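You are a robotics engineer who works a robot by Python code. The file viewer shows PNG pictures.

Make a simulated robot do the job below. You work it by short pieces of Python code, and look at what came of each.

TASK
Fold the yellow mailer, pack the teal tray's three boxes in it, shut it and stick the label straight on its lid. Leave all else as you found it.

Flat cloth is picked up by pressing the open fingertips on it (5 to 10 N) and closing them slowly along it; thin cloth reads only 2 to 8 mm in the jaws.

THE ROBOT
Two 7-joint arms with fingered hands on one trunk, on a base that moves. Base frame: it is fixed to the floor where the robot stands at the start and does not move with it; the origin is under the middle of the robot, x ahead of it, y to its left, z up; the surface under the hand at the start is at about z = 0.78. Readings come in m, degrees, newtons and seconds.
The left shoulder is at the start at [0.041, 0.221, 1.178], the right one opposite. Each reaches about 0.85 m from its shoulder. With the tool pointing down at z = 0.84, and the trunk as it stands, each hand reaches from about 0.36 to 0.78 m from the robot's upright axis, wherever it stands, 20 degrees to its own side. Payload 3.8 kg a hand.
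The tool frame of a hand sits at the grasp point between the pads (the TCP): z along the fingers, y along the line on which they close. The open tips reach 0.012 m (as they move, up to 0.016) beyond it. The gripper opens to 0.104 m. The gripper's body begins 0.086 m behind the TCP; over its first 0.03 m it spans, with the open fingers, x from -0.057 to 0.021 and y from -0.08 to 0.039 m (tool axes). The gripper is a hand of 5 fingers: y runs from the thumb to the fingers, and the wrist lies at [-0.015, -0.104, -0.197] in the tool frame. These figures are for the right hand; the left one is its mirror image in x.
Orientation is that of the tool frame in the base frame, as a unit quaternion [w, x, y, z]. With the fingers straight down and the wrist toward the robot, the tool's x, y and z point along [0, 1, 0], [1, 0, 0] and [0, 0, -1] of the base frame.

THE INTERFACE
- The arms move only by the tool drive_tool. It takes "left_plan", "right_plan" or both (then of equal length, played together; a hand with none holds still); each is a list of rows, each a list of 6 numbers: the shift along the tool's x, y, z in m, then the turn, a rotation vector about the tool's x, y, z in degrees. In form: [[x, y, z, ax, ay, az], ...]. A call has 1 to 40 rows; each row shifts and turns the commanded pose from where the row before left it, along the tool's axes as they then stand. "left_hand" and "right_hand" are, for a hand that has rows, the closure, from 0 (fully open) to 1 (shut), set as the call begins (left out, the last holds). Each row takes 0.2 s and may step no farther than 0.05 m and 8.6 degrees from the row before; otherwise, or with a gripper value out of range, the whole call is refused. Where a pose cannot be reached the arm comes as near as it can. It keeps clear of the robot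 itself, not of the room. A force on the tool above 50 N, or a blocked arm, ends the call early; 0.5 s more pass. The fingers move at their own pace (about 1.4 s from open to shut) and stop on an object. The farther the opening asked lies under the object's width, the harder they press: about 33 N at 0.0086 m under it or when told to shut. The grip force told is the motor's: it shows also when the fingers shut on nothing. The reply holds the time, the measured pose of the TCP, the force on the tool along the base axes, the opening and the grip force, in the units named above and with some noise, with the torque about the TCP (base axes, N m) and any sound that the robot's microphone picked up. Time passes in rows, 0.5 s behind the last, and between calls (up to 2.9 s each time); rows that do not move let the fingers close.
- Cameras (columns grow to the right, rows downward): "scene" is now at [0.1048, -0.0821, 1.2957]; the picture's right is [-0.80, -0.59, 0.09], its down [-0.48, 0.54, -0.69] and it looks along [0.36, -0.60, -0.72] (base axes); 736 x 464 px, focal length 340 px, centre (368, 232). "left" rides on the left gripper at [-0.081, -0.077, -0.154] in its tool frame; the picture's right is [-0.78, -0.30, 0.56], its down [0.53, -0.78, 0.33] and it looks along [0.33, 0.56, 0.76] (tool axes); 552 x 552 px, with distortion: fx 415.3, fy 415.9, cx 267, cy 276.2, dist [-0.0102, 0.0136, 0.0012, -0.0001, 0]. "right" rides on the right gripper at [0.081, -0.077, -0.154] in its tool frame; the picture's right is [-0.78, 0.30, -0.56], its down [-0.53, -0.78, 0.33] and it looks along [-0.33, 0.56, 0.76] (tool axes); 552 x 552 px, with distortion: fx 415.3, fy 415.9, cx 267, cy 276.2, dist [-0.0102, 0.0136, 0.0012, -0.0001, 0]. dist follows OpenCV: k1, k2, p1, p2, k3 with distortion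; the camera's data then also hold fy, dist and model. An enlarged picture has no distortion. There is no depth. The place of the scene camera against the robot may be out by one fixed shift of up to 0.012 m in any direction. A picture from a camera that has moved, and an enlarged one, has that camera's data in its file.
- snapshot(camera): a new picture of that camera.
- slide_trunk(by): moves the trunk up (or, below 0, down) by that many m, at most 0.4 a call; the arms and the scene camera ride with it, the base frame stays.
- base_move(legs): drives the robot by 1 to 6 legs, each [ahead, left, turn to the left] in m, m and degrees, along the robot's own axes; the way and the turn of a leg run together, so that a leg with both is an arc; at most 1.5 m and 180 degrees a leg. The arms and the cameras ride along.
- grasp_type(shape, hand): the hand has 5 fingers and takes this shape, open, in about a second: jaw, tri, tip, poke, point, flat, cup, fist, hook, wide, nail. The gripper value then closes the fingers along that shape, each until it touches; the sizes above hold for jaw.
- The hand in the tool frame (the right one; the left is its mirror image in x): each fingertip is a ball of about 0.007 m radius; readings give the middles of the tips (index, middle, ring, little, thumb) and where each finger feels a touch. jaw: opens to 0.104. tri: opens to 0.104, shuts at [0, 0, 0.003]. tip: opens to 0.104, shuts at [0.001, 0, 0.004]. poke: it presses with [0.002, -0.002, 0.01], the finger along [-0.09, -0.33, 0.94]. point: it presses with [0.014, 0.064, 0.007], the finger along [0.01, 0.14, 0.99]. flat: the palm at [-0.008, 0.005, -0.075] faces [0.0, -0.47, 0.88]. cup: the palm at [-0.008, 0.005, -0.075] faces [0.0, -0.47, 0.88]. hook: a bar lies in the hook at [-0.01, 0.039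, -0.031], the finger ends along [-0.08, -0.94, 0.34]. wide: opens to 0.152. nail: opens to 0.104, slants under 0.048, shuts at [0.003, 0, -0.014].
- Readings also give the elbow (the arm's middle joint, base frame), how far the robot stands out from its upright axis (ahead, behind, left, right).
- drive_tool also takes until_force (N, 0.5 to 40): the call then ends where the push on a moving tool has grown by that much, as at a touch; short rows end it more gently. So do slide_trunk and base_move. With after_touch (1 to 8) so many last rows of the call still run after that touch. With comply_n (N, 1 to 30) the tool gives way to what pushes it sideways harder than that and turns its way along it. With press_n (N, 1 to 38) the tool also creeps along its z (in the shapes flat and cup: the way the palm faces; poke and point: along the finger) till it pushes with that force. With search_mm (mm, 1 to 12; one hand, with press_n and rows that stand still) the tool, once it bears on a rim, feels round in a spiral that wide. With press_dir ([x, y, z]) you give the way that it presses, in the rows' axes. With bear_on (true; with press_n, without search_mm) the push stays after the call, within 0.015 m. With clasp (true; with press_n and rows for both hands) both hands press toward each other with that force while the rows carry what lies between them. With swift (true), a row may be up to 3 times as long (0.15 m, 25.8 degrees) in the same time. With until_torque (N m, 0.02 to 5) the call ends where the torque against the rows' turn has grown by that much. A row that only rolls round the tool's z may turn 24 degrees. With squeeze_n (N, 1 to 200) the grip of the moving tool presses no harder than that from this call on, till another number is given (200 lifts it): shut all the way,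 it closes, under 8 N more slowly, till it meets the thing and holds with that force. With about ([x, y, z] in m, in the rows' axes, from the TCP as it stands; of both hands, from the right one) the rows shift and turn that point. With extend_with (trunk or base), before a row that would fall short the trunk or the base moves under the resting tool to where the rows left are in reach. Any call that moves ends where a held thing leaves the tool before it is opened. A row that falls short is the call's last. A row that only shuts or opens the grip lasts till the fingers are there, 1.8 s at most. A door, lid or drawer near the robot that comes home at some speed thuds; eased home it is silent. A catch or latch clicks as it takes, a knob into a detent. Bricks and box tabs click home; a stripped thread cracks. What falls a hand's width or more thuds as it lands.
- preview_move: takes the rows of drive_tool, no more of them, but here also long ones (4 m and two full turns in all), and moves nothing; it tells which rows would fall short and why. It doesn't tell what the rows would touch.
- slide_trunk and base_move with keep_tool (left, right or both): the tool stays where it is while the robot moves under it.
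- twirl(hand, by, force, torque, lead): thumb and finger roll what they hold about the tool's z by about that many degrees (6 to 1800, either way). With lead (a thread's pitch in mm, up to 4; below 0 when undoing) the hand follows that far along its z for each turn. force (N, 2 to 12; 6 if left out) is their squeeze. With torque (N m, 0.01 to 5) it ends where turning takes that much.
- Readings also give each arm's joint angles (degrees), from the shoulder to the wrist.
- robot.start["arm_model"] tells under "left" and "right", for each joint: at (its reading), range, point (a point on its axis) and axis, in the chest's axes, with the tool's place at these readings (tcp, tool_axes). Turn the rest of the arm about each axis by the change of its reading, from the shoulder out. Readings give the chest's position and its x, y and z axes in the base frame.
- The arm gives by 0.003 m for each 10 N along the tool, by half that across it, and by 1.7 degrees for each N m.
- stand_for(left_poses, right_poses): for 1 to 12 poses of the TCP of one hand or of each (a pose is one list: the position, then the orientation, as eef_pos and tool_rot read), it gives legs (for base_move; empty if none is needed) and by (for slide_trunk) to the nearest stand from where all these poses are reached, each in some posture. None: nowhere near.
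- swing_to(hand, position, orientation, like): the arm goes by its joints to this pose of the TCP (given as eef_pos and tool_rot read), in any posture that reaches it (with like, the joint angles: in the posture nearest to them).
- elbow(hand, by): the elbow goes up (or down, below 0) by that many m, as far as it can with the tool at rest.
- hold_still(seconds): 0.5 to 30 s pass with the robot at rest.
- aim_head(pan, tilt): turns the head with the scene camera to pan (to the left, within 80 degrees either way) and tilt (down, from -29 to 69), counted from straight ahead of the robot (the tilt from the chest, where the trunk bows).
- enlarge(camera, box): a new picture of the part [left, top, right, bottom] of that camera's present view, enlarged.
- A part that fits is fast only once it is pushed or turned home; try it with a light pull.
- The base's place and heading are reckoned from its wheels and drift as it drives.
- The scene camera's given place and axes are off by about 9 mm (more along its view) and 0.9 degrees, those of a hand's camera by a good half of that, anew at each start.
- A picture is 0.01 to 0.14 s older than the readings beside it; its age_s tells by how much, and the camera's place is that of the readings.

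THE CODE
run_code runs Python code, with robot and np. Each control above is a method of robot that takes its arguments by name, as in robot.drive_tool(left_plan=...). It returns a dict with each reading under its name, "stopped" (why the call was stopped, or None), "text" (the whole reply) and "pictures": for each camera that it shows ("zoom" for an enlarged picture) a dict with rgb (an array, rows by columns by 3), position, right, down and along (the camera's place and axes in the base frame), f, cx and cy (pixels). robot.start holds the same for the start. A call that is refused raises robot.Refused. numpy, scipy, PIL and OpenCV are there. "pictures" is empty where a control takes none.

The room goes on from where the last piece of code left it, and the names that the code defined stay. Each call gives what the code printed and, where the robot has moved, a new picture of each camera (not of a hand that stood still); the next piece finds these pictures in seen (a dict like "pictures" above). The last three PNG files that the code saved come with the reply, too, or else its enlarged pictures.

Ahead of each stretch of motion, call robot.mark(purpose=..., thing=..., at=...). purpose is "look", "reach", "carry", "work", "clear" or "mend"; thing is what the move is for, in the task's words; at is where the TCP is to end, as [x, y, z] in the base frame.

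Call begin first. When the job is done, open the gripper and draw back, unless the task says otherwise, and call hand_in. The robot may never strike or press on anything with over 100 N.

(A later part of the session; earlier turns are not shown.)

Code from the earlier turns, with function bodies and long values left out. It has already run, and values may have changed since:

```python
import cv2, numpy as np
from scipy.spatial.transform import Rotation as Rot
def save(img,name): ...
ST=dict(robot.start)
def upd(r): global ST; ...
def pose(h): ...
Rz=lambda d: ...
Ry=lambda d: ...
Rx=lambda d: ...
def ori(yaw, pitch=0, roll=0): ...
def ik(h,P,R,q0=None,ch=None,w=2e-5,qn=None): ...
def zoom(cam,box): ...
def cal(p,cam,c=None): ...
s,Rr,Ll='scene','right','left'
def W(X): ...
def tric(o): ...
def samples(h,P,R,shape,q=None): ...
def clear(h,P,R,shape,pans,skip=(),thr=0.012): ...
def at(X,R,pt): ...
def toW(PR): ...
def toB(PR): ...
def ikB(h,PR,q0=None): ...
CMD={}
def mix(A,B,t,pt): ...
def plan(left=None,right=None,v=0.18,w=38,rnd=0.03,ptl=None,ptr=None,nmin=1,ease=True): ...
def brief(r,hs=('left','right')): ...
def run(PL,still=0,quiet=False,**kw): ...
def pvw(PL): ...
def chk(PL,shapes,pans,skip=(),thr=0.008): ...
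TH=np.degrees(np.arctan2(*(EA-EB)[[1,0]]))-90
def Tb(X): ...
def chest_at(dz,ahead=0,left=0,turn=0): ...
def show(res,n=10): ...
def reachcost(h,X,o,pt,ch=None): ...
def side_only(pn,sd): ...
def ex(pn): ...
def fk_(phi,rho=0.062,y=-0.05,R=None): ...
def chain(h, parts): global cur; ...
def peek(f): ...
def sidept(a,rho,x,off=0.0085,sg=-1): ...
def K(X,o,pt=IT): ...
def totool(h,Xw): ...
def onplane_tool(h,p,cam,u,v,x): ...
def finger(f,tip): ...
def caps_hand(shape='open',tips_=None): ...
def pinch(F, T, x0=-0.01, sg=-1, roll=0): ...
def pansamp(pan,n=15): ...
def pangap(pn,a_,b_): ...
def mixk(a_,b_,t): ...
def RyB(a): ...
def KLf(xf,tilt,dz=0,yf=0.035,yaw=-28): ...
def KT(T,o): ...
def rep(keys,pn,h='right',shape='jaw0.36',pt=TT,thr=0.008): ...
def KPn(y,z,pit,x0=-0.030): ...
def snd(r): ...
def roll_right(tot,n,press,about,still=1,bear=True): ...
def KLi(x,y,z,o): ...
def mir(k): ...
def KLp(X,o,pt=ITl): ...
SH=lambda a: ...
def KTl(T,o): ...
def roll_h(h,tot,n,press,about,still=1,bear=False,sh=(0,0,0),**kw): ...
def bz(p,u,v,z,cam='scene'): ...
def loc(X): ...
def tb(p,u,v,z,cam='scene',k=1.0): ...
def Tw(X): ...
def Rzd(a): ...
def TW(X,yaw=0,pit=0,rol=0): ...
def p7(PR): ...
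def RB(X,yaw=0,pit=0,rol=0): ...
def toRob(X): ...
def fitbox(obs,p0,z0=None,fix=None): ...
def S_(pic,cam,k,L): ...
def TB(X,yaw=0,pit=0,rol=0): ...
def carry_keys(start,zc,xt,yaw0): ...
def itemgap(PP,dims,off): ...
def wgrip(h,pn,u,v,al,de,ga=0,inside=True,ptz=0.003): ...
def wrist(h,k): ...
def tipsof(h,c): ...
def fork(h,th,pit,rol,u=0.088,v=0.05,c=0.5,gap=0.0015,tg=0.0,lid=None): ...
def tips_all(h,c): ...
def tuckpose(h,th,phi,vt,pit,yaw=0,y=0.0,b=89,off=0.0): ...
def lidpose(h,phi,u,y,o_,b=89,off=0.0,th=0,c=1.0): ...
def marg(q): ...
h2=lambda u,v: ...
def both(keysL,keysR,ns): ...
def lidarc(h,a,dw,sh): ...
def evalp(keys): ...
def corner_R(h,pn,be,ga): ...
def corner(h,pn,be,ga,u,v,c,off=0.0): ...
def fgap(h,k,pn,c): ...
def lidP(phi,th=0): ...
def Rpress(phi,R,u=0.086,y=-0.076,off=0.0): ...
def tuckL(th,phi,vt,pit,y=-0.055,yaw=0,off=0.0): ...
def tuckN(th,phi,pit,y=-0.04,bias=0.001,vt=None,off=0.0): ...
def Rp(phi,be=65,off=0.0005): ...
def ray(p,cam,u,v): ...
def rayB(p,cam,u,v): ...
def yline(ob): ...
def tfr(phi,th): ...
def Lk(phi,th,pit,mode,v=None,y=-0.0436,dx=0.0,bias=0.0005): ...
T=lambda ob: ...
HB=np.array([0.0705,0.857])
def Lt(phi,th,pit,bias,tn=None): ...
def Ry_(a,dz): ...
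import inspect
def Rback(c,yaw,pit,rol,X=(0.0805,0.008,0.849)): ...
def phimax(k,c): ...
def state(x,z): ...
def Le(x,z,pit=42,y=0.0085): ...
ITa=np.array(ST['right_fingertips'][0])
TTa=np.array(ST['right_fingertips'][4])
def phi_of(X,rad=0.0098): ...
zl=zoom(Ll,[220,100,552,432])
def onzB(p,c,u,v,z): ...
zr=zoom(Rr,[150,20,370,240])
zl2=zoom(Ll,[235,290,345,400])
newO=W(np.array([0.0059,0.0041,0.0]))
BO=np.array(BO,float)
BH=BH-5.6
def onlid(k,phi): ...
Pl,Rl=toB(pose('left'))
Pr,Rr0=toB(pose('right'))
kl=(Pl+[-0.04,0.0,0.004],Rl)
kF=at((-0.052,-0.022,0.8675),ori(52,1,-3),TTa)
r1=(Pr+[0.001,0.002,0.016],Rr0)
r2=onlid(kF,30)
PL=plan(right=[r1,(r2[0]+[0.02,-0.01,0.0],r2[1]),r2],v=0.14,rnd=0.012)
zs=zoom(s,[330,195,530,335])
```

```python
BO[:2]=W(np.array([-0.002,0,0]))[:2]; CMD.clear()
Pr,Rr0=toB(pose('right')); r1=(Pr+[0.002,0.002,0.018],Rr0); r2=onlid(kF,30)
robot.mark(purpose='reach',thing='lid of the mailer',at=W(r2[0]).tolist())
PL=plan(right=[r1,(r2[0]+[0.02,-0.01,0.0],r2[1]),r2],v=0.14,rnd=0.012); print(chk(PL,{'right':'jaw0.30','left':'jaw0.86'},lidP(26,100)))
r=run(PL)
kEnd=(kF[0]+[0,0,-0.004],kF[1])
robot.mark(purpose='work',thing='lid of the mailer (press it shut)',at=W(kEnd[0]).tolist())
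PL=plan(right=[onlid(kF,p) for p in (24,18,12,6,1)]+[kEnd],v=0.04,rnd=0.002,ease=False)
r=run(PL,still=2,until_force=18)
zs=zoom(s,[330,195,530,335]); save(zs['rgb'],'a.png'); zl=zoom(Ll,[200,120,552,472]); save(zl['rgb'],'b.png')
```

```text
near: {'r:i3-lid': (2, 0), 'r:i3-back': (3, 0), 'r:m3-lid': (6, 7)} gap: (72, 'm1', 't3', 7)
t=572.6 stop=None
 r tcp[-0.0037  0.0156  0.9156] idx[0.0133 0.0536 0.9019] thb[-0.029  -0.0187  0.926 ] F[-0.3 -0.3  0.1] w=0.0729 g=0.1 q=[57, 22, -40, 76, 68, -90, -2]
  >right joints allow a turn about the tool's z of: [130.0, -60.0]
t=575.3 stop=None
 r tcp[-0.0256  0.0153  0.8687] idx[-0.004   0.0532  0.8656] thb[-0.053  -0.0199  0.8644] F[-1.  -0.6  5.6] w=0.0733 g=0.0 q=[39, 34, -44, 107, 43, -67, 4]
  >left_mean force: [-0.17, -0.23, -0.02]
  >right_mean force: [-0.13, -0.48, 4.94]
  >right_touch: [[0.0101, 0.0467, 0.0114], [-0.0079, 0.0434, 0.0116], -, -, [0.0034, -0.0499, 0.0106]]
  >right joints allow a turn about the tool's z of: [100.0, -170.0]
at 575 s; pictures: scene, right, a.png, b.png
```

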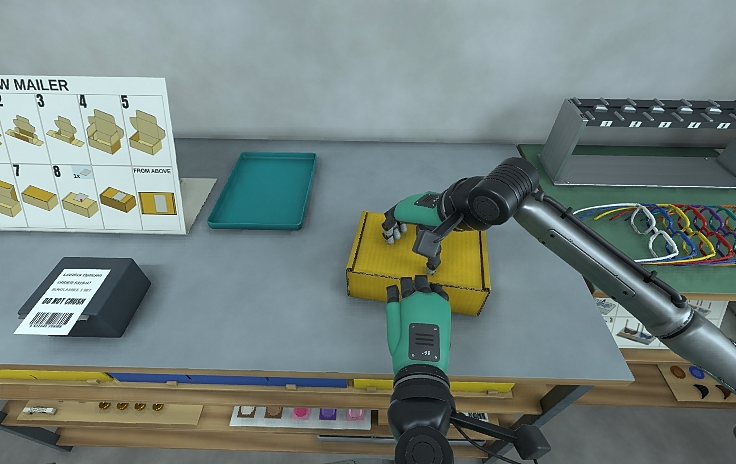

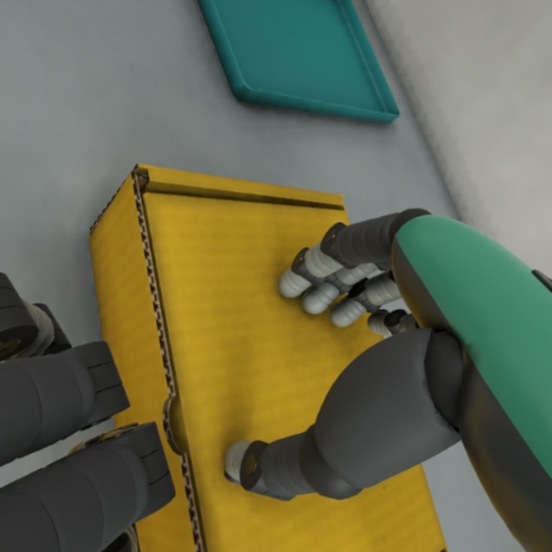

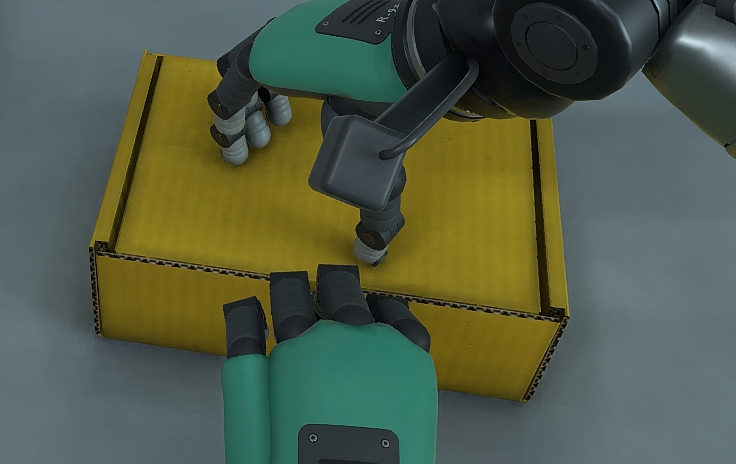

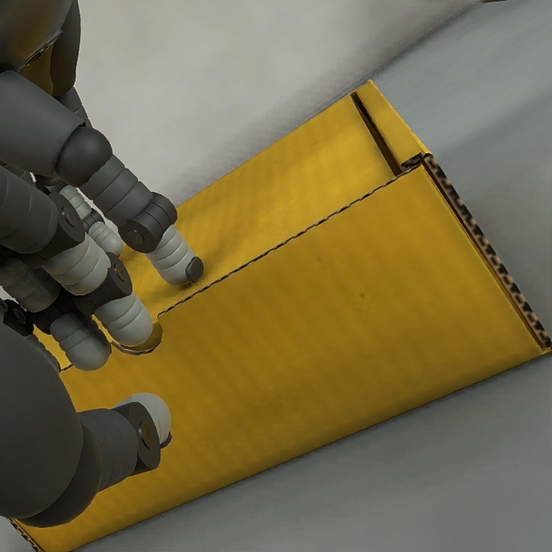

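```python
CMD.clear(); Pr,Rr0=toB(pose('right'))
k=onlid((Pr,Rr0),-2.6)
robot.mark(purpose='work',thing='lid of the mailer (press it home)',at=W(k[0]).tolist())
PL=plan(right=[k],v=0.006,nmin=4,ease=False); r=run(PL,still=2,until_force=9)
print([l for l in r['text'].split('\n') if 'sound' in l or 'click' in l])
zr=zoom(Rr,[100,140,400,440]); save(zr['rgb'],'a.png')
```

```text
t=576.7 stop=None
 r tcp[-0.0256  0.0158  0.8689] idx[-0.0039  0.0537  0.8661] thb[-0.0527 -0.0209  0.866 ] F[-0.2  1.  12.6] w=0.0714 g=0.1 q=[39, 35, -45, 108, 40, -67, 5]
  >left_mean force: [-0.12, -0.18, -0.07]
  >right_mean force: [0.2, 1.39, 12.3]
  >right_touch: [[0.0102, 0.047, 0.0109], -, -, -, [0.003, -0.0503, 0.0105]]
  >right joints allow a turn about the tool's z of: [100.0, -180.0]
[]
at 577 s; pictures: scene, a.png
```

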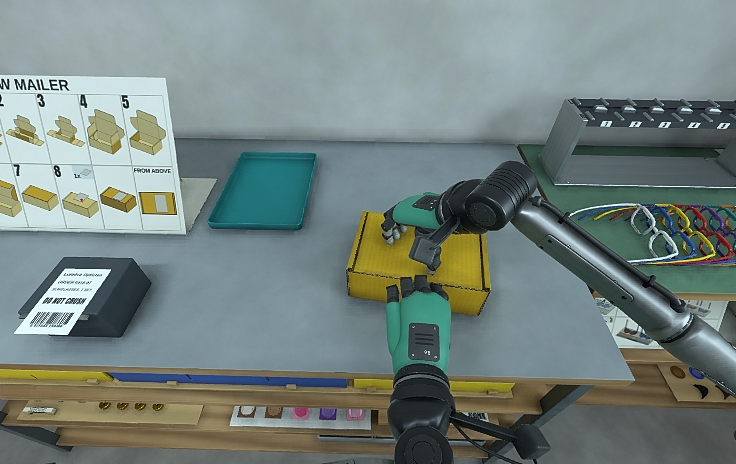

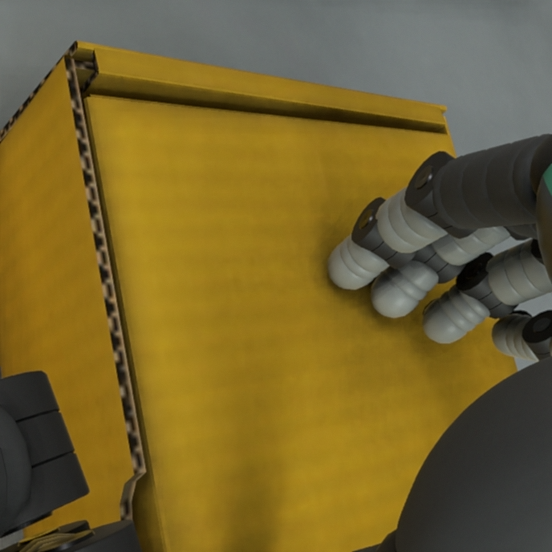

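```python
zA=zoom(s,[0,240,170,348]); save(zA['rgb'],'a.png')
zB=zoom(s,[30,150,190,235]); save(zB['rgb'],'b.png')
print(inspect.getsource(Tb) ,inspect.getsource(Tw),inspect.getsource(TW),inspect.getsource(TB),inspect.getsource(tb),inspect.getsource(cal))
```

```text
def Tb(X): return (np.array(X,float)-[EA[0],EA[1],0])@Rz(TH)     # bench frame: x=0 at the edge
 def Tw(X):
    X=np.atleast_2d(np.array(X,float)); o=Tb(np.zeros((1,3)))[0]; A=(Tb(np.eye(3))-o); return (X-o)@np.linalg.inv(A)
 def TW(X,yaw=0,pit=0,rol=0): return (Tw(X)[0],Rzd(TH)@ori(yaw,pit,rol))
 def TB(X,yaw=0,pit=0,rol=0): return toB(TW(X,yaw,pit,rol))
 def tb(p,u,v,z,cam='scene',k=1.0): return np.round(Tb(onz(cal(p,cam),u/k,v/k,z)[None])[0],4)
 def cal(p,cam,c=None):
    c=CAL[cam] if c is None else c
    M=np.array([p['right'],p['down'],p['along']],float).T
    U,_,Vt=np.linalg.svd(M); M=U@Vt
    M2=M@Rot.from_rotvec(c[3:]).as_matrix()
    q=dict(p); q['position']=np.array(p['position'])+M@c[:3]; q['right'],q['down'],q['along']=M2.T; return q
at 577 s; pictures: a.png, b.png
```

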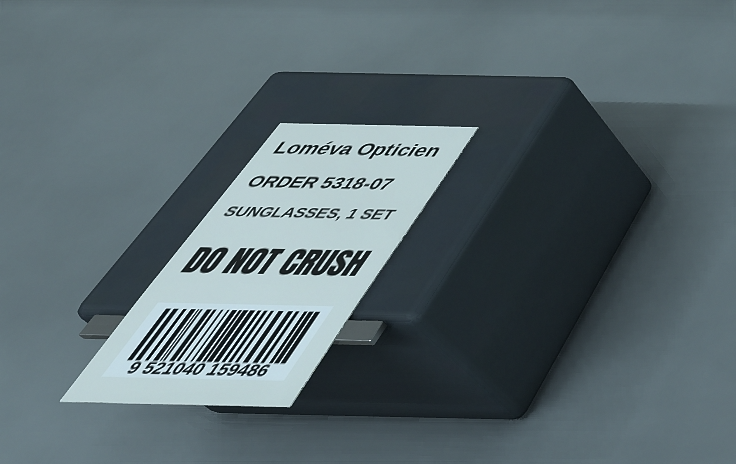

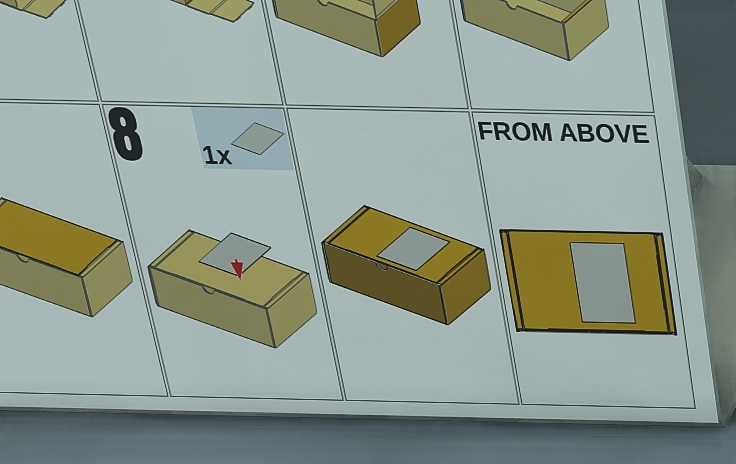

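```python
print('TH',TH,'box centre in bench',Tb(W(np.zeros(3))[None]),'robot',Tb(np.array([[*ST['robot x, y, heading'][:2],0]])))
b1=tb(zA,524,416,0.78); b2=tb(zA,651,190,0.78); print('bottom FR,BR',b1,b2)
for z in (0.84,0.85,0.86):
    print(z,'top FR',tb(zA,418,320,z),'top BR',tb(zA,570,78,z),'label',[tb(zA,u,v,z)[:2].tolist() for u,v in [(279,124),(477,127),(289,407),(60,402)]],'bar',tb(zA,378,338,z)[:2])
```

```text
TH -20.375178350583383 box centre in bench [[ 0.1906 -0.6058  0.    ]] robot [[-0.3361 -0.5226  0.    ]]
bottom FR,BR [ 0.047  -0.1152  0.78  ] [ 0.1513 -0.1152  0.78  ]
0.84 top FR [ 0.0532 -0.1054  0.84  ] top BR [ 0.1641 -0.1035  0.84  ] label [[0.1376, -0.0002], [0.1384, -0.0793], [0.0193, -0.0808], [0.019, -0.0019]] bar [ 0.0458 -0.0954]
0.85 top FR [ 0.0476 -0.1144  0.85  ] top BR [ 0.1561 -0.1126  0.85  ] label [[0.1303, -0.0115], [0.131, -0.0889], [0.0145, -0.0903], [0.0142, -0.0131]] bar [ 0.0404 -0.1047]
0.86 top FR [ 0.0421 -0.1235  0.86  ] top BR [ 0.1482 -0.1216  0.86  ] label [[0.1229, -0.0229], [0.1236, -0.0985], [0.0097, -0.0999], [0.0094, -0.0244]] bar [ 0.035  -0.1139]
at 577 s; pictures: none, as the robot has not moved
```

```python
for pit in (55,65,72,80,90):
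    X,rr,nm=samples('left',np.zeros(3),ori(0,pit,0),'jaw1.00'); prof=[]
    for x in (0.0,-0.01,-0.02,-0.027,-0.04,-0.06,-0.09,-0.12,-0.15,-0.2):
        m=np.abs(X[:,0]-x)<rr
        if m.any(): zz=X[m,2]-np.sqrt(rr[m]**2-(X[m,0]-x)**2); i=zz.argmin(); prof.append('%d:%d%s'%(x*1000,zz[i]*1000,nm[m][i]))
    print(pit,' '.join(prof))
    kP=(np.array([-0.047,-0.017,0.885]),ori(0,pit,0)); q1=ikB('left',kP)
    kG=TB((0.0255,-0.051,0.85),0.7,pit,0); q2=ikB('left',kG,q1[0])
    print('   place',q1,'grip',q2)
print(toB(pose('left'))[0], Tb(pose('left')[0][None]))
```

```text
55 0:-15t3 -10:-15t3 -20:-15t2 -27:-15t2 -40:-9t2 -60:-7t1 -90:12t1 -120:0wrist -150:-12wrist -200:-14wrist
   place (array([ 34.,  15., -80.,  99., -62., -69.,  92.]), np.float64(0.0), np.float64(0.0)) grip (array([ 24.,  94., -90., 105., -87., -73., 169.]), np.float64(0.0), np.float64(0.0))
65 0:-15t3 -10:-17t3 -20:-19t2 -27:-18t2 -40:-16t2 -60:-17t1 -90:-4t1 -120:-22wrist -150:-39wrist -200:-50wrist
   place (array([ 36.,  14., -85.,  92., -74., -72., 103.]), np.float64(0.0), np.float64(0.0)) grip (array([ 22.,  87., -89.,  98., -89., -85., 169.]), np.float64(0.7), np.float64(0.5))
72 0:-16t3 -10:-18t3 -20:-22t2 -27:-22t2 -40:-22t1 -60:-23t1 -90:-14t1 -120:-42wrist -150:-59wrist -200:-76wrist
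   place (array([ 37.,  13., -89.,  86., -80., -77., 110.]), np.float64(0.0), np.float64(0.0)) grip (array([ 22.,  82., -91.,  92., -90., -93., 169.]), np.float64(1.8), np.float64(1.1))
80 0:-16t3 -10:-21t3 -20:-25t2 -27:-25t2 -40:-30t1 -60:-31t1 -90:-26t1 -120:-67wrist -150:-84wrist -200:-109wrist
   place (array([ 39.,  10., -93.,  78., -86., -83., 117.]), np.float64(0.0), np.float64(0.0)) grip (array([  25.,   76.,  -94.,   85.,  -90., -102.,  169.]), np.float64(3.7), np.float64(2.0))
90 0:-18t3 -10:-26t2 -20:-29t2 -27:-30t2 -40:-40t1 -60:-41t1 -90:-41t1 -120:-99wrist -150:-122wrist -200:-146wrist
   place (array([ 41.,   5., -98.,  65., -92., -91., 125.]), np.float64(0.0), np.float64(0.0)) grip (array([  25.,   69.,  -95.,   76.,  -90., -111.,  169.]), np.float64(7.5), np.float64(3.7))
[-0.1254 -0.0134  0.8671] [[ 0.0646 -0.6     0.8671]]
at 577 s; pictures: none, as the robot has not moved
```

```python
rng=np.random.default_rng(0)
kG=TB((0.0255,-0.051,0.85),0.7,76,0); kP=(np.array([-0.047,-0.017,0.885]),ori(0,76,0))
lo=np.array([-66,-23,-147,2,-164,-115,-172.]); hi=np.array([170,147,147,144,164,115,172.])
def sols(h,k,n=60,ch=None):
    out=[]
    for i in range(n):
        q0=rng.uniform(lo*0.7,hi*0.7); q0[3]=rng.uniform(40,120)
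        P,R=toW(k); q,e,ea=ik(h,P,R,q0) if ch is None else ik(h,P,R,q0,ch)
        if e<0.001 and ea<0.5: out.append(q.round(0))
    return sorted(out,key=lambda q:(q[5]>0,q[2]))
for q in sols('left',kG,40): print(q)
print(robot.stand_for(left_poses=[p7(toW(kG)) if False else [*toW(kG)[0],*np.roll(Rot.from_matrix(toW(kG)[1]).as_quat(),1)],[*toW(kP)[0],*np.roll(Rot.from_matrix(toW(kP)[1]).as_quat(),1)]]))
```

```text
[ -36.   39.   10.   87. -146.  -61. -169.]
[ -36.   39.   10.   87. -146.  -61. -169.]
[ -13.   -1.   48.   87.  141.  -63. -123.]
[  -3.   -8.   62.   87.  123.  -72. -114.]
[  -1.   -9.   64.   87.  121.  -73. -113.]
[   2.  -11.   68.   87.  117.  -76. -112.]
[  14.  -14.   81.   87.  104.  -86. -108.]
[  14.  -14.   82.   87.  104.  -86. -108.]
[  23.  -14.   92.   87.   95.  -94. -107.]
[  26.  -14.   96.   87.   92.  -96. -107.]
[  35.  -13.  106.   87.   83. -104. -107.]
[  37.   78. -108.   87.   92.  100.   -9.]
[  7.  78. -74.  87.  86.  95.  -9.]
[-18.  75. -42.  87.  79.  88.  -8.]
[-28.  70. -28.  87.  74.  84.  -7.]
[-36.  61. -12.  87.  63.  76.  -3.]
[-37.  58.  -7.  87.  58.  73.  -2.]
[-38.  46.   4.  87.  44.  65.   5.]
[-37.  43.   7.  87.  40.  63.   7.]
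[-37.  40.   9.  87.  36.  62.  10.]
[-32.  26.  21.  87.  13.  56.  24.]
[-32.  26.  21.  87.  12.  56.  24.]
[-27.  15.  30.  87.  -8.  56.  37.]
[-27.  16.  30.  87.  -6.  55.  36.]
[-25.  13.  32.  87. -11.  56.  40.]
[-25.  13.  32.  87. -11.  56.  39.]
[-21.   8.  38.  87. -22.  58.  47.]
[-21.   7.  38.  87. -23.  58.  47.]
[-20.   6.  40.  87. -25.  58.  49.]
[-13.  -2.  50.  87. -41.  64.  58.]
[ -9.  -4.  54.  87. -46.  66.  61.]
[ -4.  -8.  60.  87. -54.  70.  65.]
[ 23. -14.  92.  87. -85.  94.  73.]
{'stopped': None, 'text': 'legs: []\nby: 0.0', 'legs': [], 'by': 0.0, 'pictures': {}}
at 577 s; pictures: scene
```

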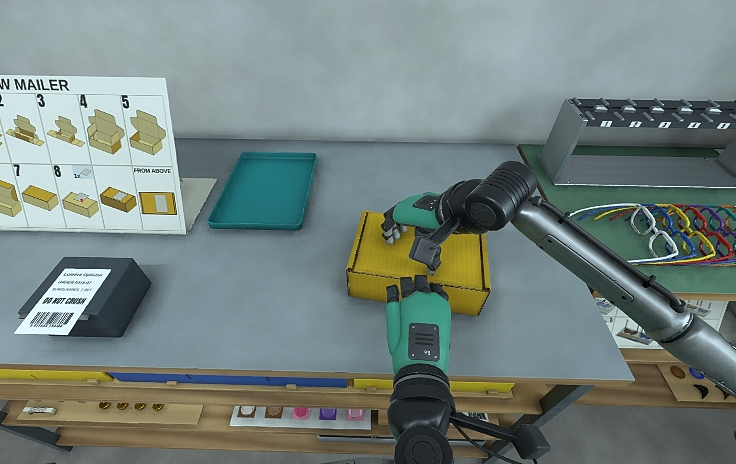

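```python
dz0=ST['chest position'][2]-1.1825
def track(h,ks,ch,q0,n=8):
    q=np.array(q0,float); a=ks[0]; worst=0
    for k in ks[1:]:
        for t in np.linspace(0,1,n+1)[1:]:
            P,R=toW(mix(a,k,t,np.zeros(3))); q,e,ea=ik(h,P,R,q,ch); worst=max(worst,e)
        a=k
    return q.round(0),round(worst*1000,1)
k0=toB(pose('left'))
for sh in (0,0.1,0.2,0.3):
    ch=chest_at(dz0,0,sh,0)
    for yw in (-15,0,15,30):
        kG_=TB((0.0255,-0.051,0.85),0.7+yw,76,0); kP_=(np.array([-0.047,-0.017,0.885]),ori(yw,76,0))
        print(sh,yw,'grip',track('left',[k0,kG_],ch,ST['left_joint angles']),'place',track('left',[k0,kP_],ch,ST['left_joint angles']))
```

```text
0 -15 grip (array([  67.,   76., -144.,   86.,  -90., -103.,  169.]), np.float64(19.1)) place (array([ 40.,  21., -90.,  88., -90., -66., 125.]), np.float64(0.0))
0 0 grip (array([ 21.,  79., -90.,  88., -90., -97., 169.]), np.float64(3.4)) place (array([ 36.,  12., -88.,  83., -86., -78., 113.]), np.float64(0.0))
0 15 grip (array([  13.,   77.,  -81.,   94.,  -80., -100.,  158.]), np.float64(0.0)) place (array([ 33.,   2., -86.,  73., -85., -89., 106.]), np.float64(0.0))
0 30 grip (array([  11.,   73.,  -75.,   99.,  -71., -105.,  146.]), np.float64(0.0)) place (array([  33.,  -11.,  -83.,   57.,  -84., -100.,  103.]), np.float64(0.0))
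0.1 -15 grip (array([  35.,   77., -105.,   92., -102.,  -95.,  169.]), np.float64(0.0)) place (array([ 42.,   2., -94.,  71., -86., -68., 123.]), np.float64(0.0))
0.1 0 grip (array([ 19.,  75., -88., 100., -93., -96., 155.]), np.float64(0.0)) place (array([ 38.,  -8., -91.,  61., -83., -80., 115.]), np.float64(0.0))
0.1 15 grip (array([  16.,   70.,  -84.,  104.,  -84., -102.,  142.]), np.float64(0.0)) place (array([ 37., -20., -90.,  46., -80., -91., 111.]), np.float64(2.8))
0.1 30 grip (array([  13.,   63.,  -77.,  105.,  -77., -109.,  130.]), np.float64(0.0)) place (array([ 37., -20., -90.,  50., -75., -97., 104.]), np.float64(25.9))
0.2 -15 grip (array([  28.,   71.,  -97.,  103., -103.,  -90.,  154.]), np.float64(0.0)) place (array([ 40., -20., -90.,  43., -92., -65., 129.]), np.float64(3.4))
0.2 0 grip (array([ 23.,  66., -93., 106., -94., -97., 139.]), np.float64(0.0)) place (array([ 39., -20., -90.,  49., -83., -72., 116.]), np.float64(22.8))
0.2 15 grip (array([  20.,   59.,  -88.,  107.,  -87., -105.,  127.]), np.float64(0.0)) place (array([ 38., -20., -90.,  52., -78., -79., 107.]), np.float64(44.8))
0.2 30 grip (array([  16.,   50.,  -81.,  105.,  -83., -112.,  116.]), np.float64(0.0)) place (array([ 38., -20., -90.,  55., -75., -85., 101.]), np.float64(67.8))
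0.3 -15 grip (array([  40.,   59., -111.,  107.,  -97.,  -92.,  138.]), np.float64(19.0)) place (array([ 43., -20., -90.,  50., -85., -52., 122.]), np.float64(56.1))
0.3 0 grip (array([  35.,   52., -106.,  107.,  -89., -102.,  125.]), np.float64(22.2)) place (array([ 42., -20., -90.,  53., -79., -60., 112.]), np.float64(74.4))
0.3 15 grip (array([  31.,   43., -101.,  105.,  -84., -112.,  114.]), np.float64(25.4)) place (array([ 41., -20., -90.,  56., -75., -67., 105.]), np.float64(94.6))
0.3 30 grip (array([  16.,   34.,  -81.,  100.,  -90., -112.,  105.]), np.float64(28.6)) place (array([ 40., -20., -90.,  58., -73., -73.,  99.]), np.float64(115.7))
at 577 s; pictures: none, as the robot has not moved
```

```python
CMD.clear()
YO=10; TILT=14
def Rlab(yaw,tilt=TILT,roll=0): return Rz(yaw)@Rx(roll)@Ry(tilt)@ori(YO,90,0)     # label frame: tilt>0 = far end down
print((Rlab(0)@[0,0,1]).round(3))
def LB(X,yaw=0.7,tilt=TILT): return toB((Tw(X)[0],Rz(TH)@Rlab(yaw,tilt)))
pre=LB((-0.022,-0.055,0.853))
via=[TB((0.062,-0.52,0.885),0,56,0),TB((0.05,-0.36,0.885),4,66,0),TB((-0.012,-0.19,0.865),8,74,0),pre]
Pr,Rr0=toB(pose('right'))
kWait=(np.array([0.075,-0.05,0.925]),ori(80,0,0))
PL=plan(left=via,right=[(Pr+[0.002,0,0.035],Rr0),kWait],v=0.25,rnd=0.03)
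print(pvw(PL)); print(chk(PL,{'right':'jaw0.30','left':'jaw0.62'},lidP(0,90)))
print(ikB('right',(np.array([0.045,-0.017,0.87]),ori(80,0,0))),ikB('right',(np.array([-0.05,-0.017,0.87]),ori(80,0,0))))
PL2=plan(left=via+[LB((0.0255,-0.051,0.85)),LB((0.02,-0.055,0.90)),LB((0.05,-0.33,0.93)),(np.array([-0.05,-0.017,0.93]),Rlab(0)),(np.array([-0.047,-0.017,0.885]),Rlab(0)),(np.array([-0.09,-0.017,0.885]),Rlab(0))],v=0.24,rnd=0.003,ease=False); print(pvw(PL2))
```

```text
[ 0.956  0.174 -0.238]
14 rows: every row is in reach
near: {'r:t3-lid': (4, 0), 'r:i3-lid': (6, 0), 'r:m3-lid': (7, 0)} gap: (37, 'i2', 't1', 0)
(array([ 50.,  26., -37.,  75.,  70., -76., -47.]), np.float64(0.0), np.float64(0.0)) (array([ 39.,  38., -39., 102.,  70., -72., -32.]), np.float64(0.0), np.float64(0.0))
28 rows: every row is in reach
at 577 s; pictures: scene
```

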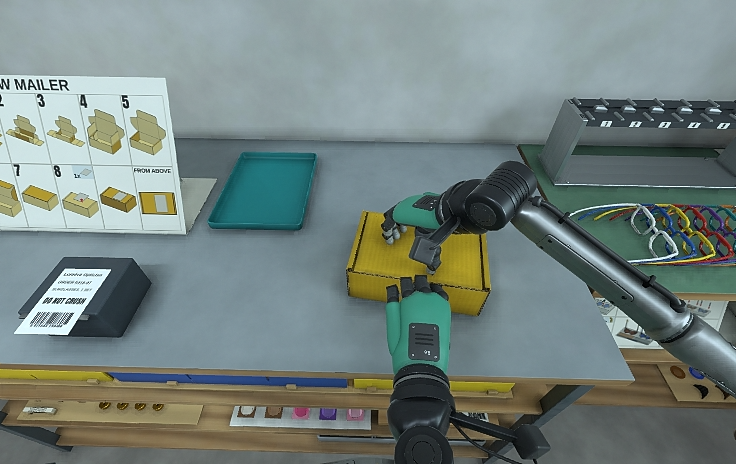

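```python
robot.mark(purpose='reach',thing='label',at=toW(pre)[0].tolist())
r=run(PL,still=1,left_hand=0.62); print(Tb(pose('left')[0][None]))
```

```text
t=580.0 stop=None
 l tcp[-0.2965  0.5095  0.8567] idx[-0.2847  0.5058  0.8817] thb[-0.3001  0.5093  0.8283] F[-0.2  0.1  0.8] w=0.0385 g=0.0 q=[8, 82, -83, 98, -87, -105, 159]
 r tcp[ 0.0762 -0.0514  0.9186] idx[ 0.0773 -0.0078  0.9152] thb[ 0.0688 -0.0958  0.9154] F[-0.2 -0.2 -1.1] w=0.0744 g=0.1 q=[59, 30, -40, 70, 78, -78, -49]
  >left joints allow a turn about the tool's z of: [140.0, -20.0]
  >right joints allow a turn about the tool's z of: [140.0, -40.0]
[[-0.0253 -0.0573  0.8567]]
at 580 s; pictures: scene, right, left
```

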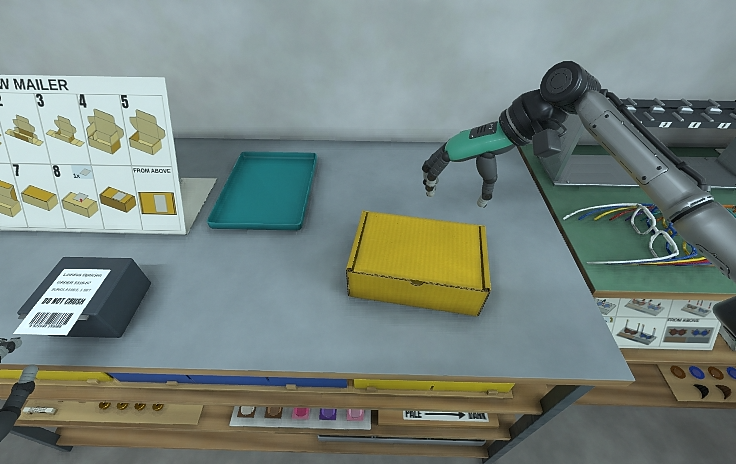

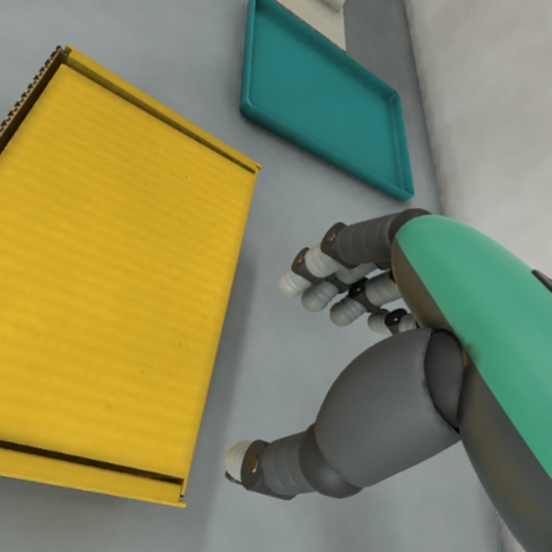

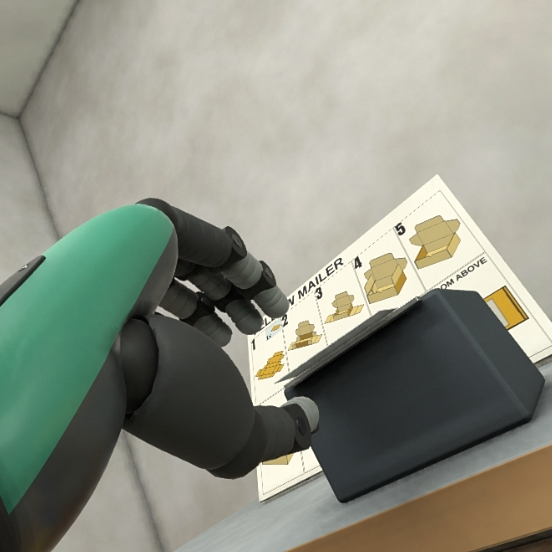

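```python
zA=zoom(s,[0,240,170,348]); zl=zoom(Ll,[265,250,455,440]); zs=zoom(s,[330,195,530,335])
save(zA['rgb'],'a.png'); save(zl['rgb'],'b.png'); save(zs['rgb'],'c.png')
```

```text
at 580 s; pictures: a.png, b.png, c.png
```

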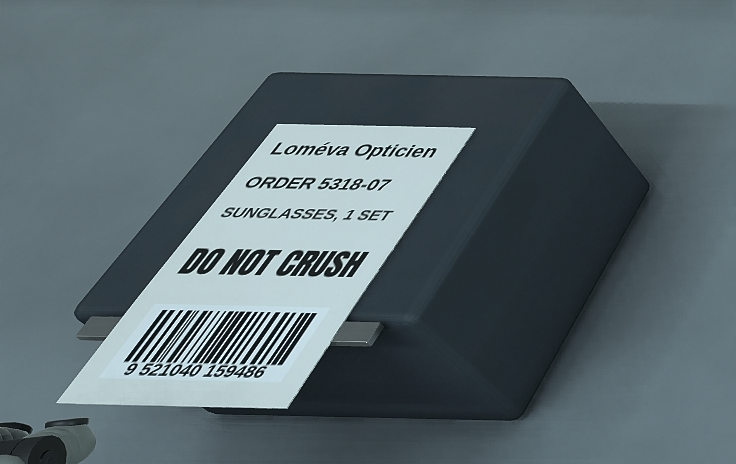

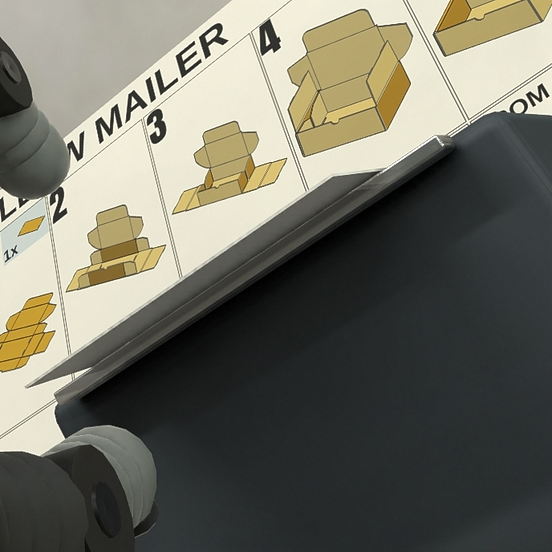

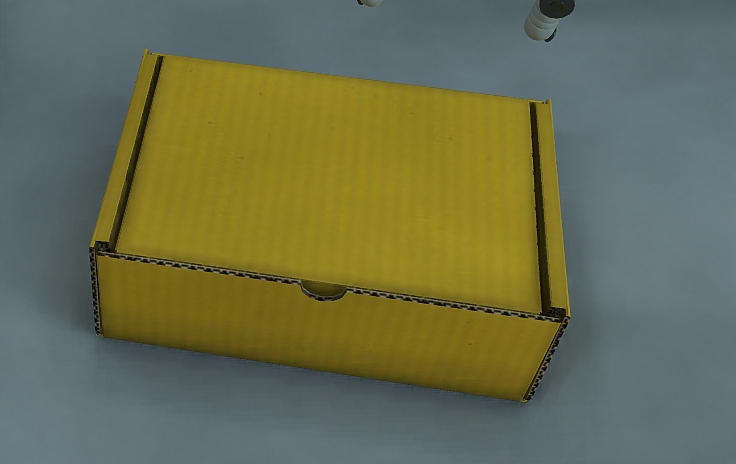

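```python
TT=lambda ob:(lambda r_:(Tb(r_[0][None])[0].round(4),round(float(max(r_[1]))*1000,1)))(tric(ob))
nl=TT([(zA,s,56,403),(zl,Ll,25,387)]); nr=TT([(zA,s,287,409),(zl,Ll,335,176)]); br=TT([(zA,s,375,340),(zl,Ll,440,136)]); bl=TT([(zA,s,78,335),(zl,Ll,55,395)])
print(nl,nr,br,bl)
z_=(nl[0][2]+nr[0][2])/2
print([tb(zA,u,v,z_).tolist() for u,v in [(276,124),(476,127),(287,409),(56,403)]])
```

```text
(array([ 0.0124, -0.0188,  0.8546]), 0.6) (array([ 0.0124, -0.096 ,  0.8544]), 0.8) (array([ 0.0381, -0.1083,  0.8538]), 0.0) (array([ 0.0373, -0.0068,  0.854 ]), 0.4)
[[0.1273, -0.0164, 0.8545], [0.128, -0.0937, 0.8545], [0.0122, -0.0951, 0.8545], [0.0123, -0.0179, 0.8545]]
at 580 s; pictures: none, as the robot has not moved
```

```python
CMD.clear()
kG=LB((0.0215,-0.0565,0.8555))
robot.mark(purpose='reach',thing='label',at=toW(kG)[0].tolist())
PL=plan(left=[kG],v=0.08); r=run(PL,still=1); print(Tb(pose('left')[0][None]))
zl=zoom(Ll,[215,260,415,460]); save(zl['rgb'],'b.png')
```

```text
t=581.7 stop=None
 l tcp[-0.2505  0.5192  0.8558] idx[-0.2388  0.5154  0.8808] thb[-0.254   0.5191  0.8274] F[0.3 0.2 0.3] w=0.0385 g=0.1 q=[17, 79, -85, 95, -85, -99, 159]
  >left joints allow a turn about the tool's z of: [140.0, -20.0]
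[[ 0.0217 -0.0547  0.8558]]
at 582 s; pictures: scene, left, b.png
```

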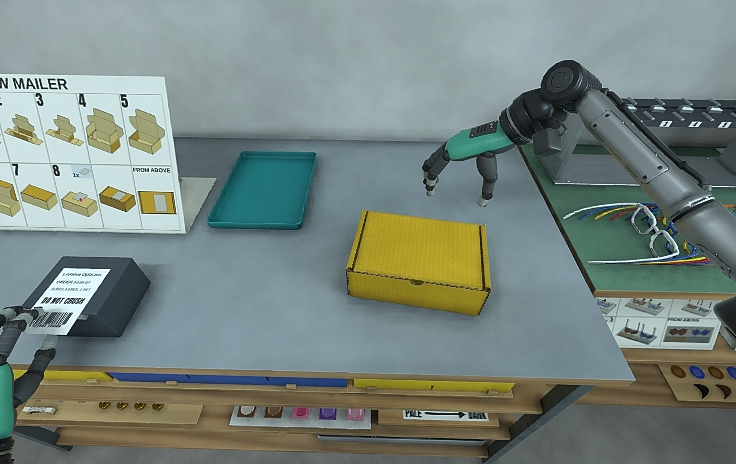

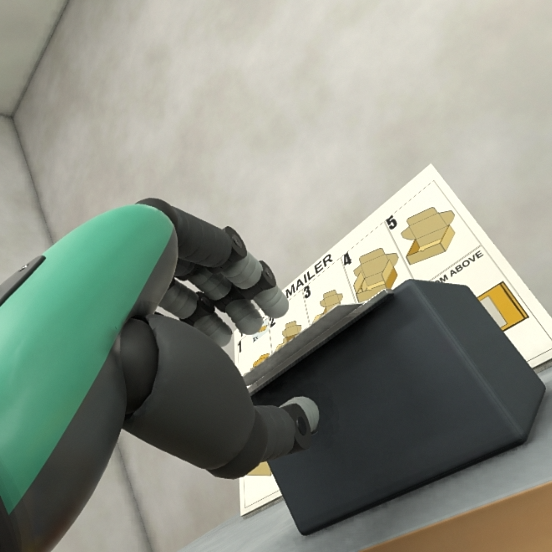

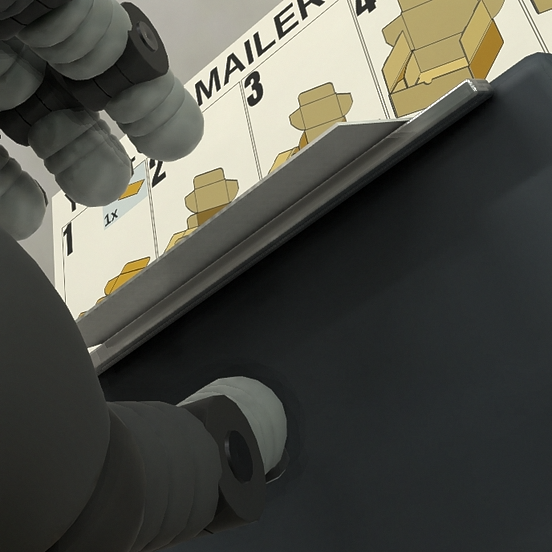

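```python
r=upd(robot.drive_tool(left_plan=[[0]*6]*6,left_hand=1.0,squeeze_n=15)); brief(r,['left']); print(Tb(pose('left')[0][None]), r['left_fingertips'])
zA=zoom(s,[0,240,170,348]); zl=zoom(Ll,[215,260,415,460]); save(zA['rgb'],'a.png'); save(zl['rgb'],'b.png')
```

```text
t=584.4 stop=None
 l tcp[-0.2509  0.5186  0.8564] idx[-0.2444  0.5145  0.8597] thb[-0.2503  0.5189  0.8499] F[-0.8 -0.9  3.7] w=0.0000 g=15.5 q=[17, 79, -85, 95, -85, -99, 159]
  >left_mean force: [-0.04, -0.11, 1.11]
  >left_touch: [[-0.0068, 0.0009, 0.0052], [0.0114, 0.0005, 0.0046], [0.0281, -0.0016, 0.002], -, [0.0005, -0.0014, 0.0009]]
  >right_mean force: [0.04, 0.02, 0.22]
  >left joints allow a turn about the tool's z of: [140.0, -20.0]
[[ 0.0212 -0.0552  0.8564]] [[-0.0059, 0.0046, 0.0038], [0.0109, 0.0044, 0.0034], [0.0285, 0.0035, 0.0002], [0.0426, 0.0019, -0.0124], [-0.0002, -0.0062, 0.0022]]
at 584 s; pictures: scene, left, a.png, b.png
```

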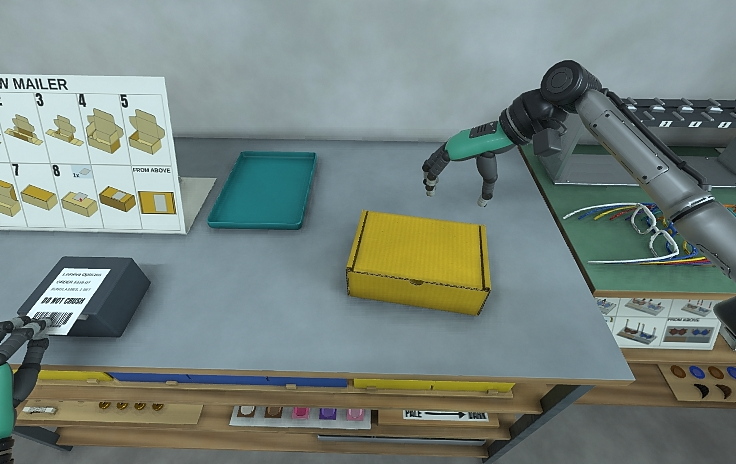

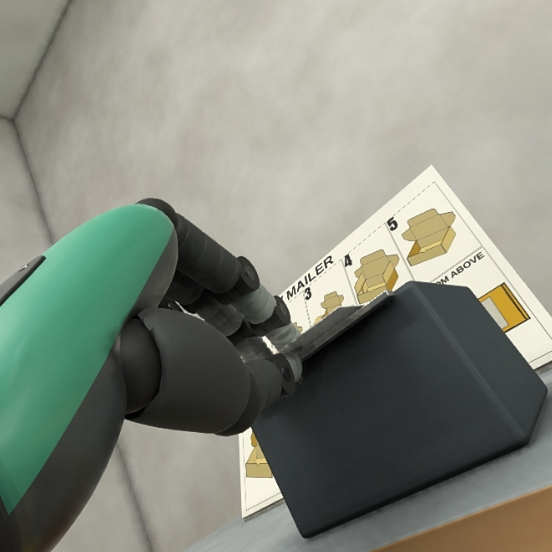

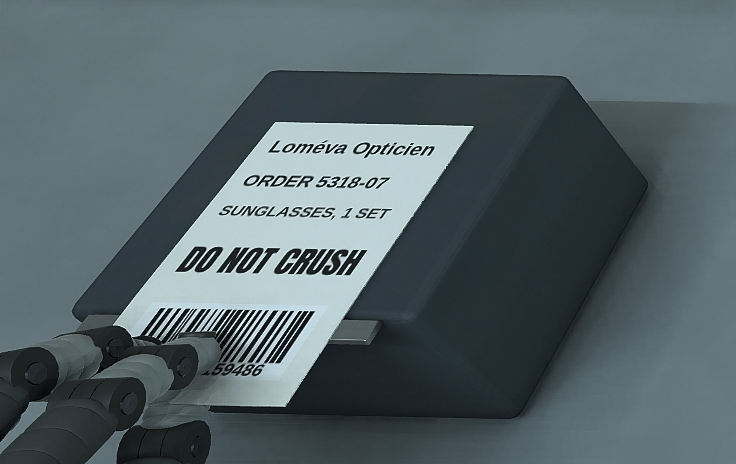

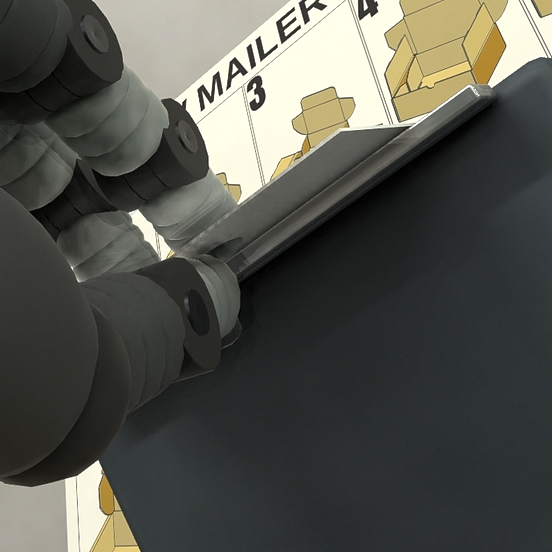

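```python
CMD.clear()
X0=Tb(pose('left')[0][None])[0]
k1=LB(X0+[-0.012,0,0.014]); k2=LB(X0+[-0.018,0,0.045])
robot.mark(purpose='work',thing='label (peel it off the dispenser)',at=toW(k2)[0].tolist())
PL=plan(left=[k1,k2],v=0.025,rnd=0.005,ease=False); print(pvw(PL))
r=run(PL,still=2,until_force=10); print(Tb(pose('left')[0][None]))
zA=zoom(s,[0,215,190,348]); zl=zoom(Ll,[215,260,475,520]); save(zA['rgb'],'a.png'); save(zl['rgb'],'b.png')
```

```text
10 rows: every row is in reach
t=587.0 stop=None
 l tcp[-0.2685  0.5192  0.9007] idx[-0.2615  0.5148  0.9056] thb[-0.267   0.519   0.8966] F[ 0.8 -0.6  0.6] w=0.0000 g=10.6 q=[16, 89, -85, 105, -84, -100, 158]
  >left_mean force: [-0.17, 0.24, 0.25]
  >left_touch: [[-0.006, 0.0009, 0.0027], [0.0074, 0.0009, 0.0026], -, -, [-0.0015, 0.0007, 0.0023]]
  >right_mean force: [0.02, 0.14, 0.24]
  >left joints allow a turn about the tool's z of: [140.0, -20.0]
[[ 0.0039 -0.0519  0.9007]]
at 587 s; pictures: scene, left, a.png, b.png
```

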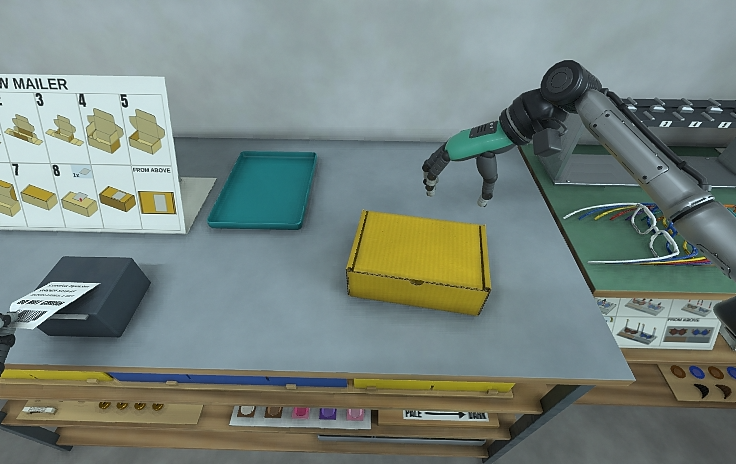

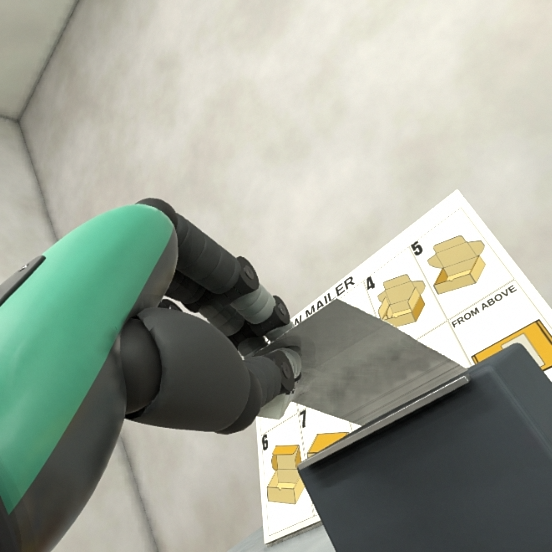

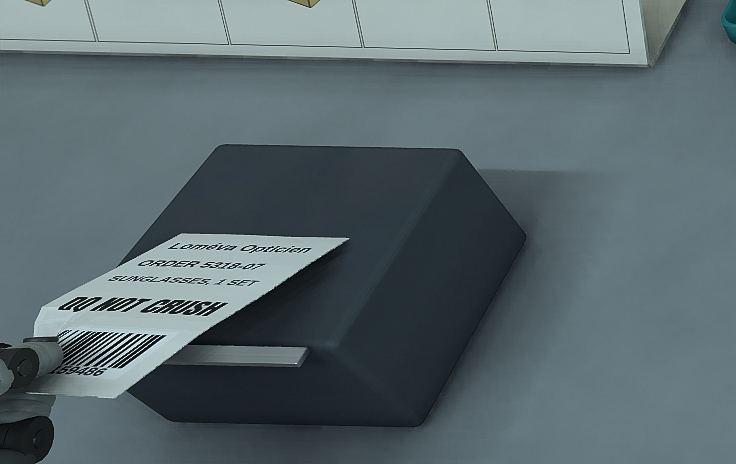

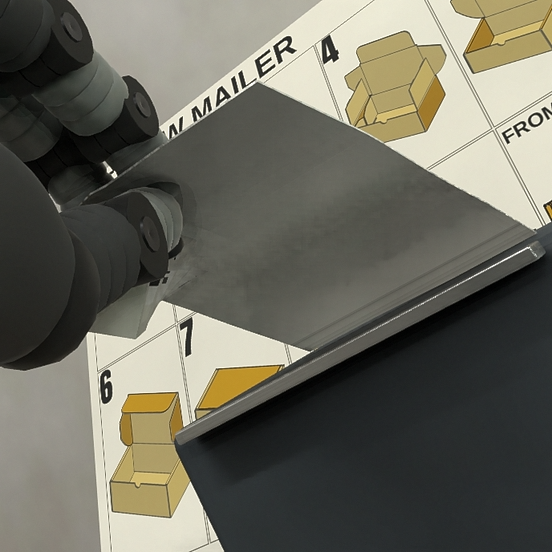

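```python
print('near R',TT([(zA,s,115,398),(zl,Ll,259,82)]))
for z in (0.8545,0.86,0.865,0.87): print(z,tb(zA,181,234,z),tb(zA,349,238,z))
print(ST['left_fingertips'])
z1=zoom(s,[0,275,105,341]); save(z1['rgb'],'a.png'); z2=zoom(Ll,[235,310,355,430]); save(z2['rgb'],'b.png')
```

```text
near R (array([-0.0048, -0.0951,  0.9035]), 0.1)
0.8545 [ 0.1    -0.015   0.8545] [ 0.0999 -0.0926  0.8545]
0.86 [ 0.0962 -0.0213  0.86  ] [ 0.0962 -0.0979  0.86  ]
0.865 [ 0.0929 -0.027   0.865 ] [ 0.0928 -0.1028  0.865 ]
0.87 [ 0.0895 -0.0327  0.87  ] [ 0.0894 -0.1076  0.87  ]
[[-0.0063, 0.0062, 0.0038], [0.0102, 0.0044, 0.0042], [0.0271, -0.001, -0.0013], [0.0426, 0.0019, -0.0124], [-0.0009, -0.0036, 0.0023]]
at 587 s; pictures: a.png, b.png
```

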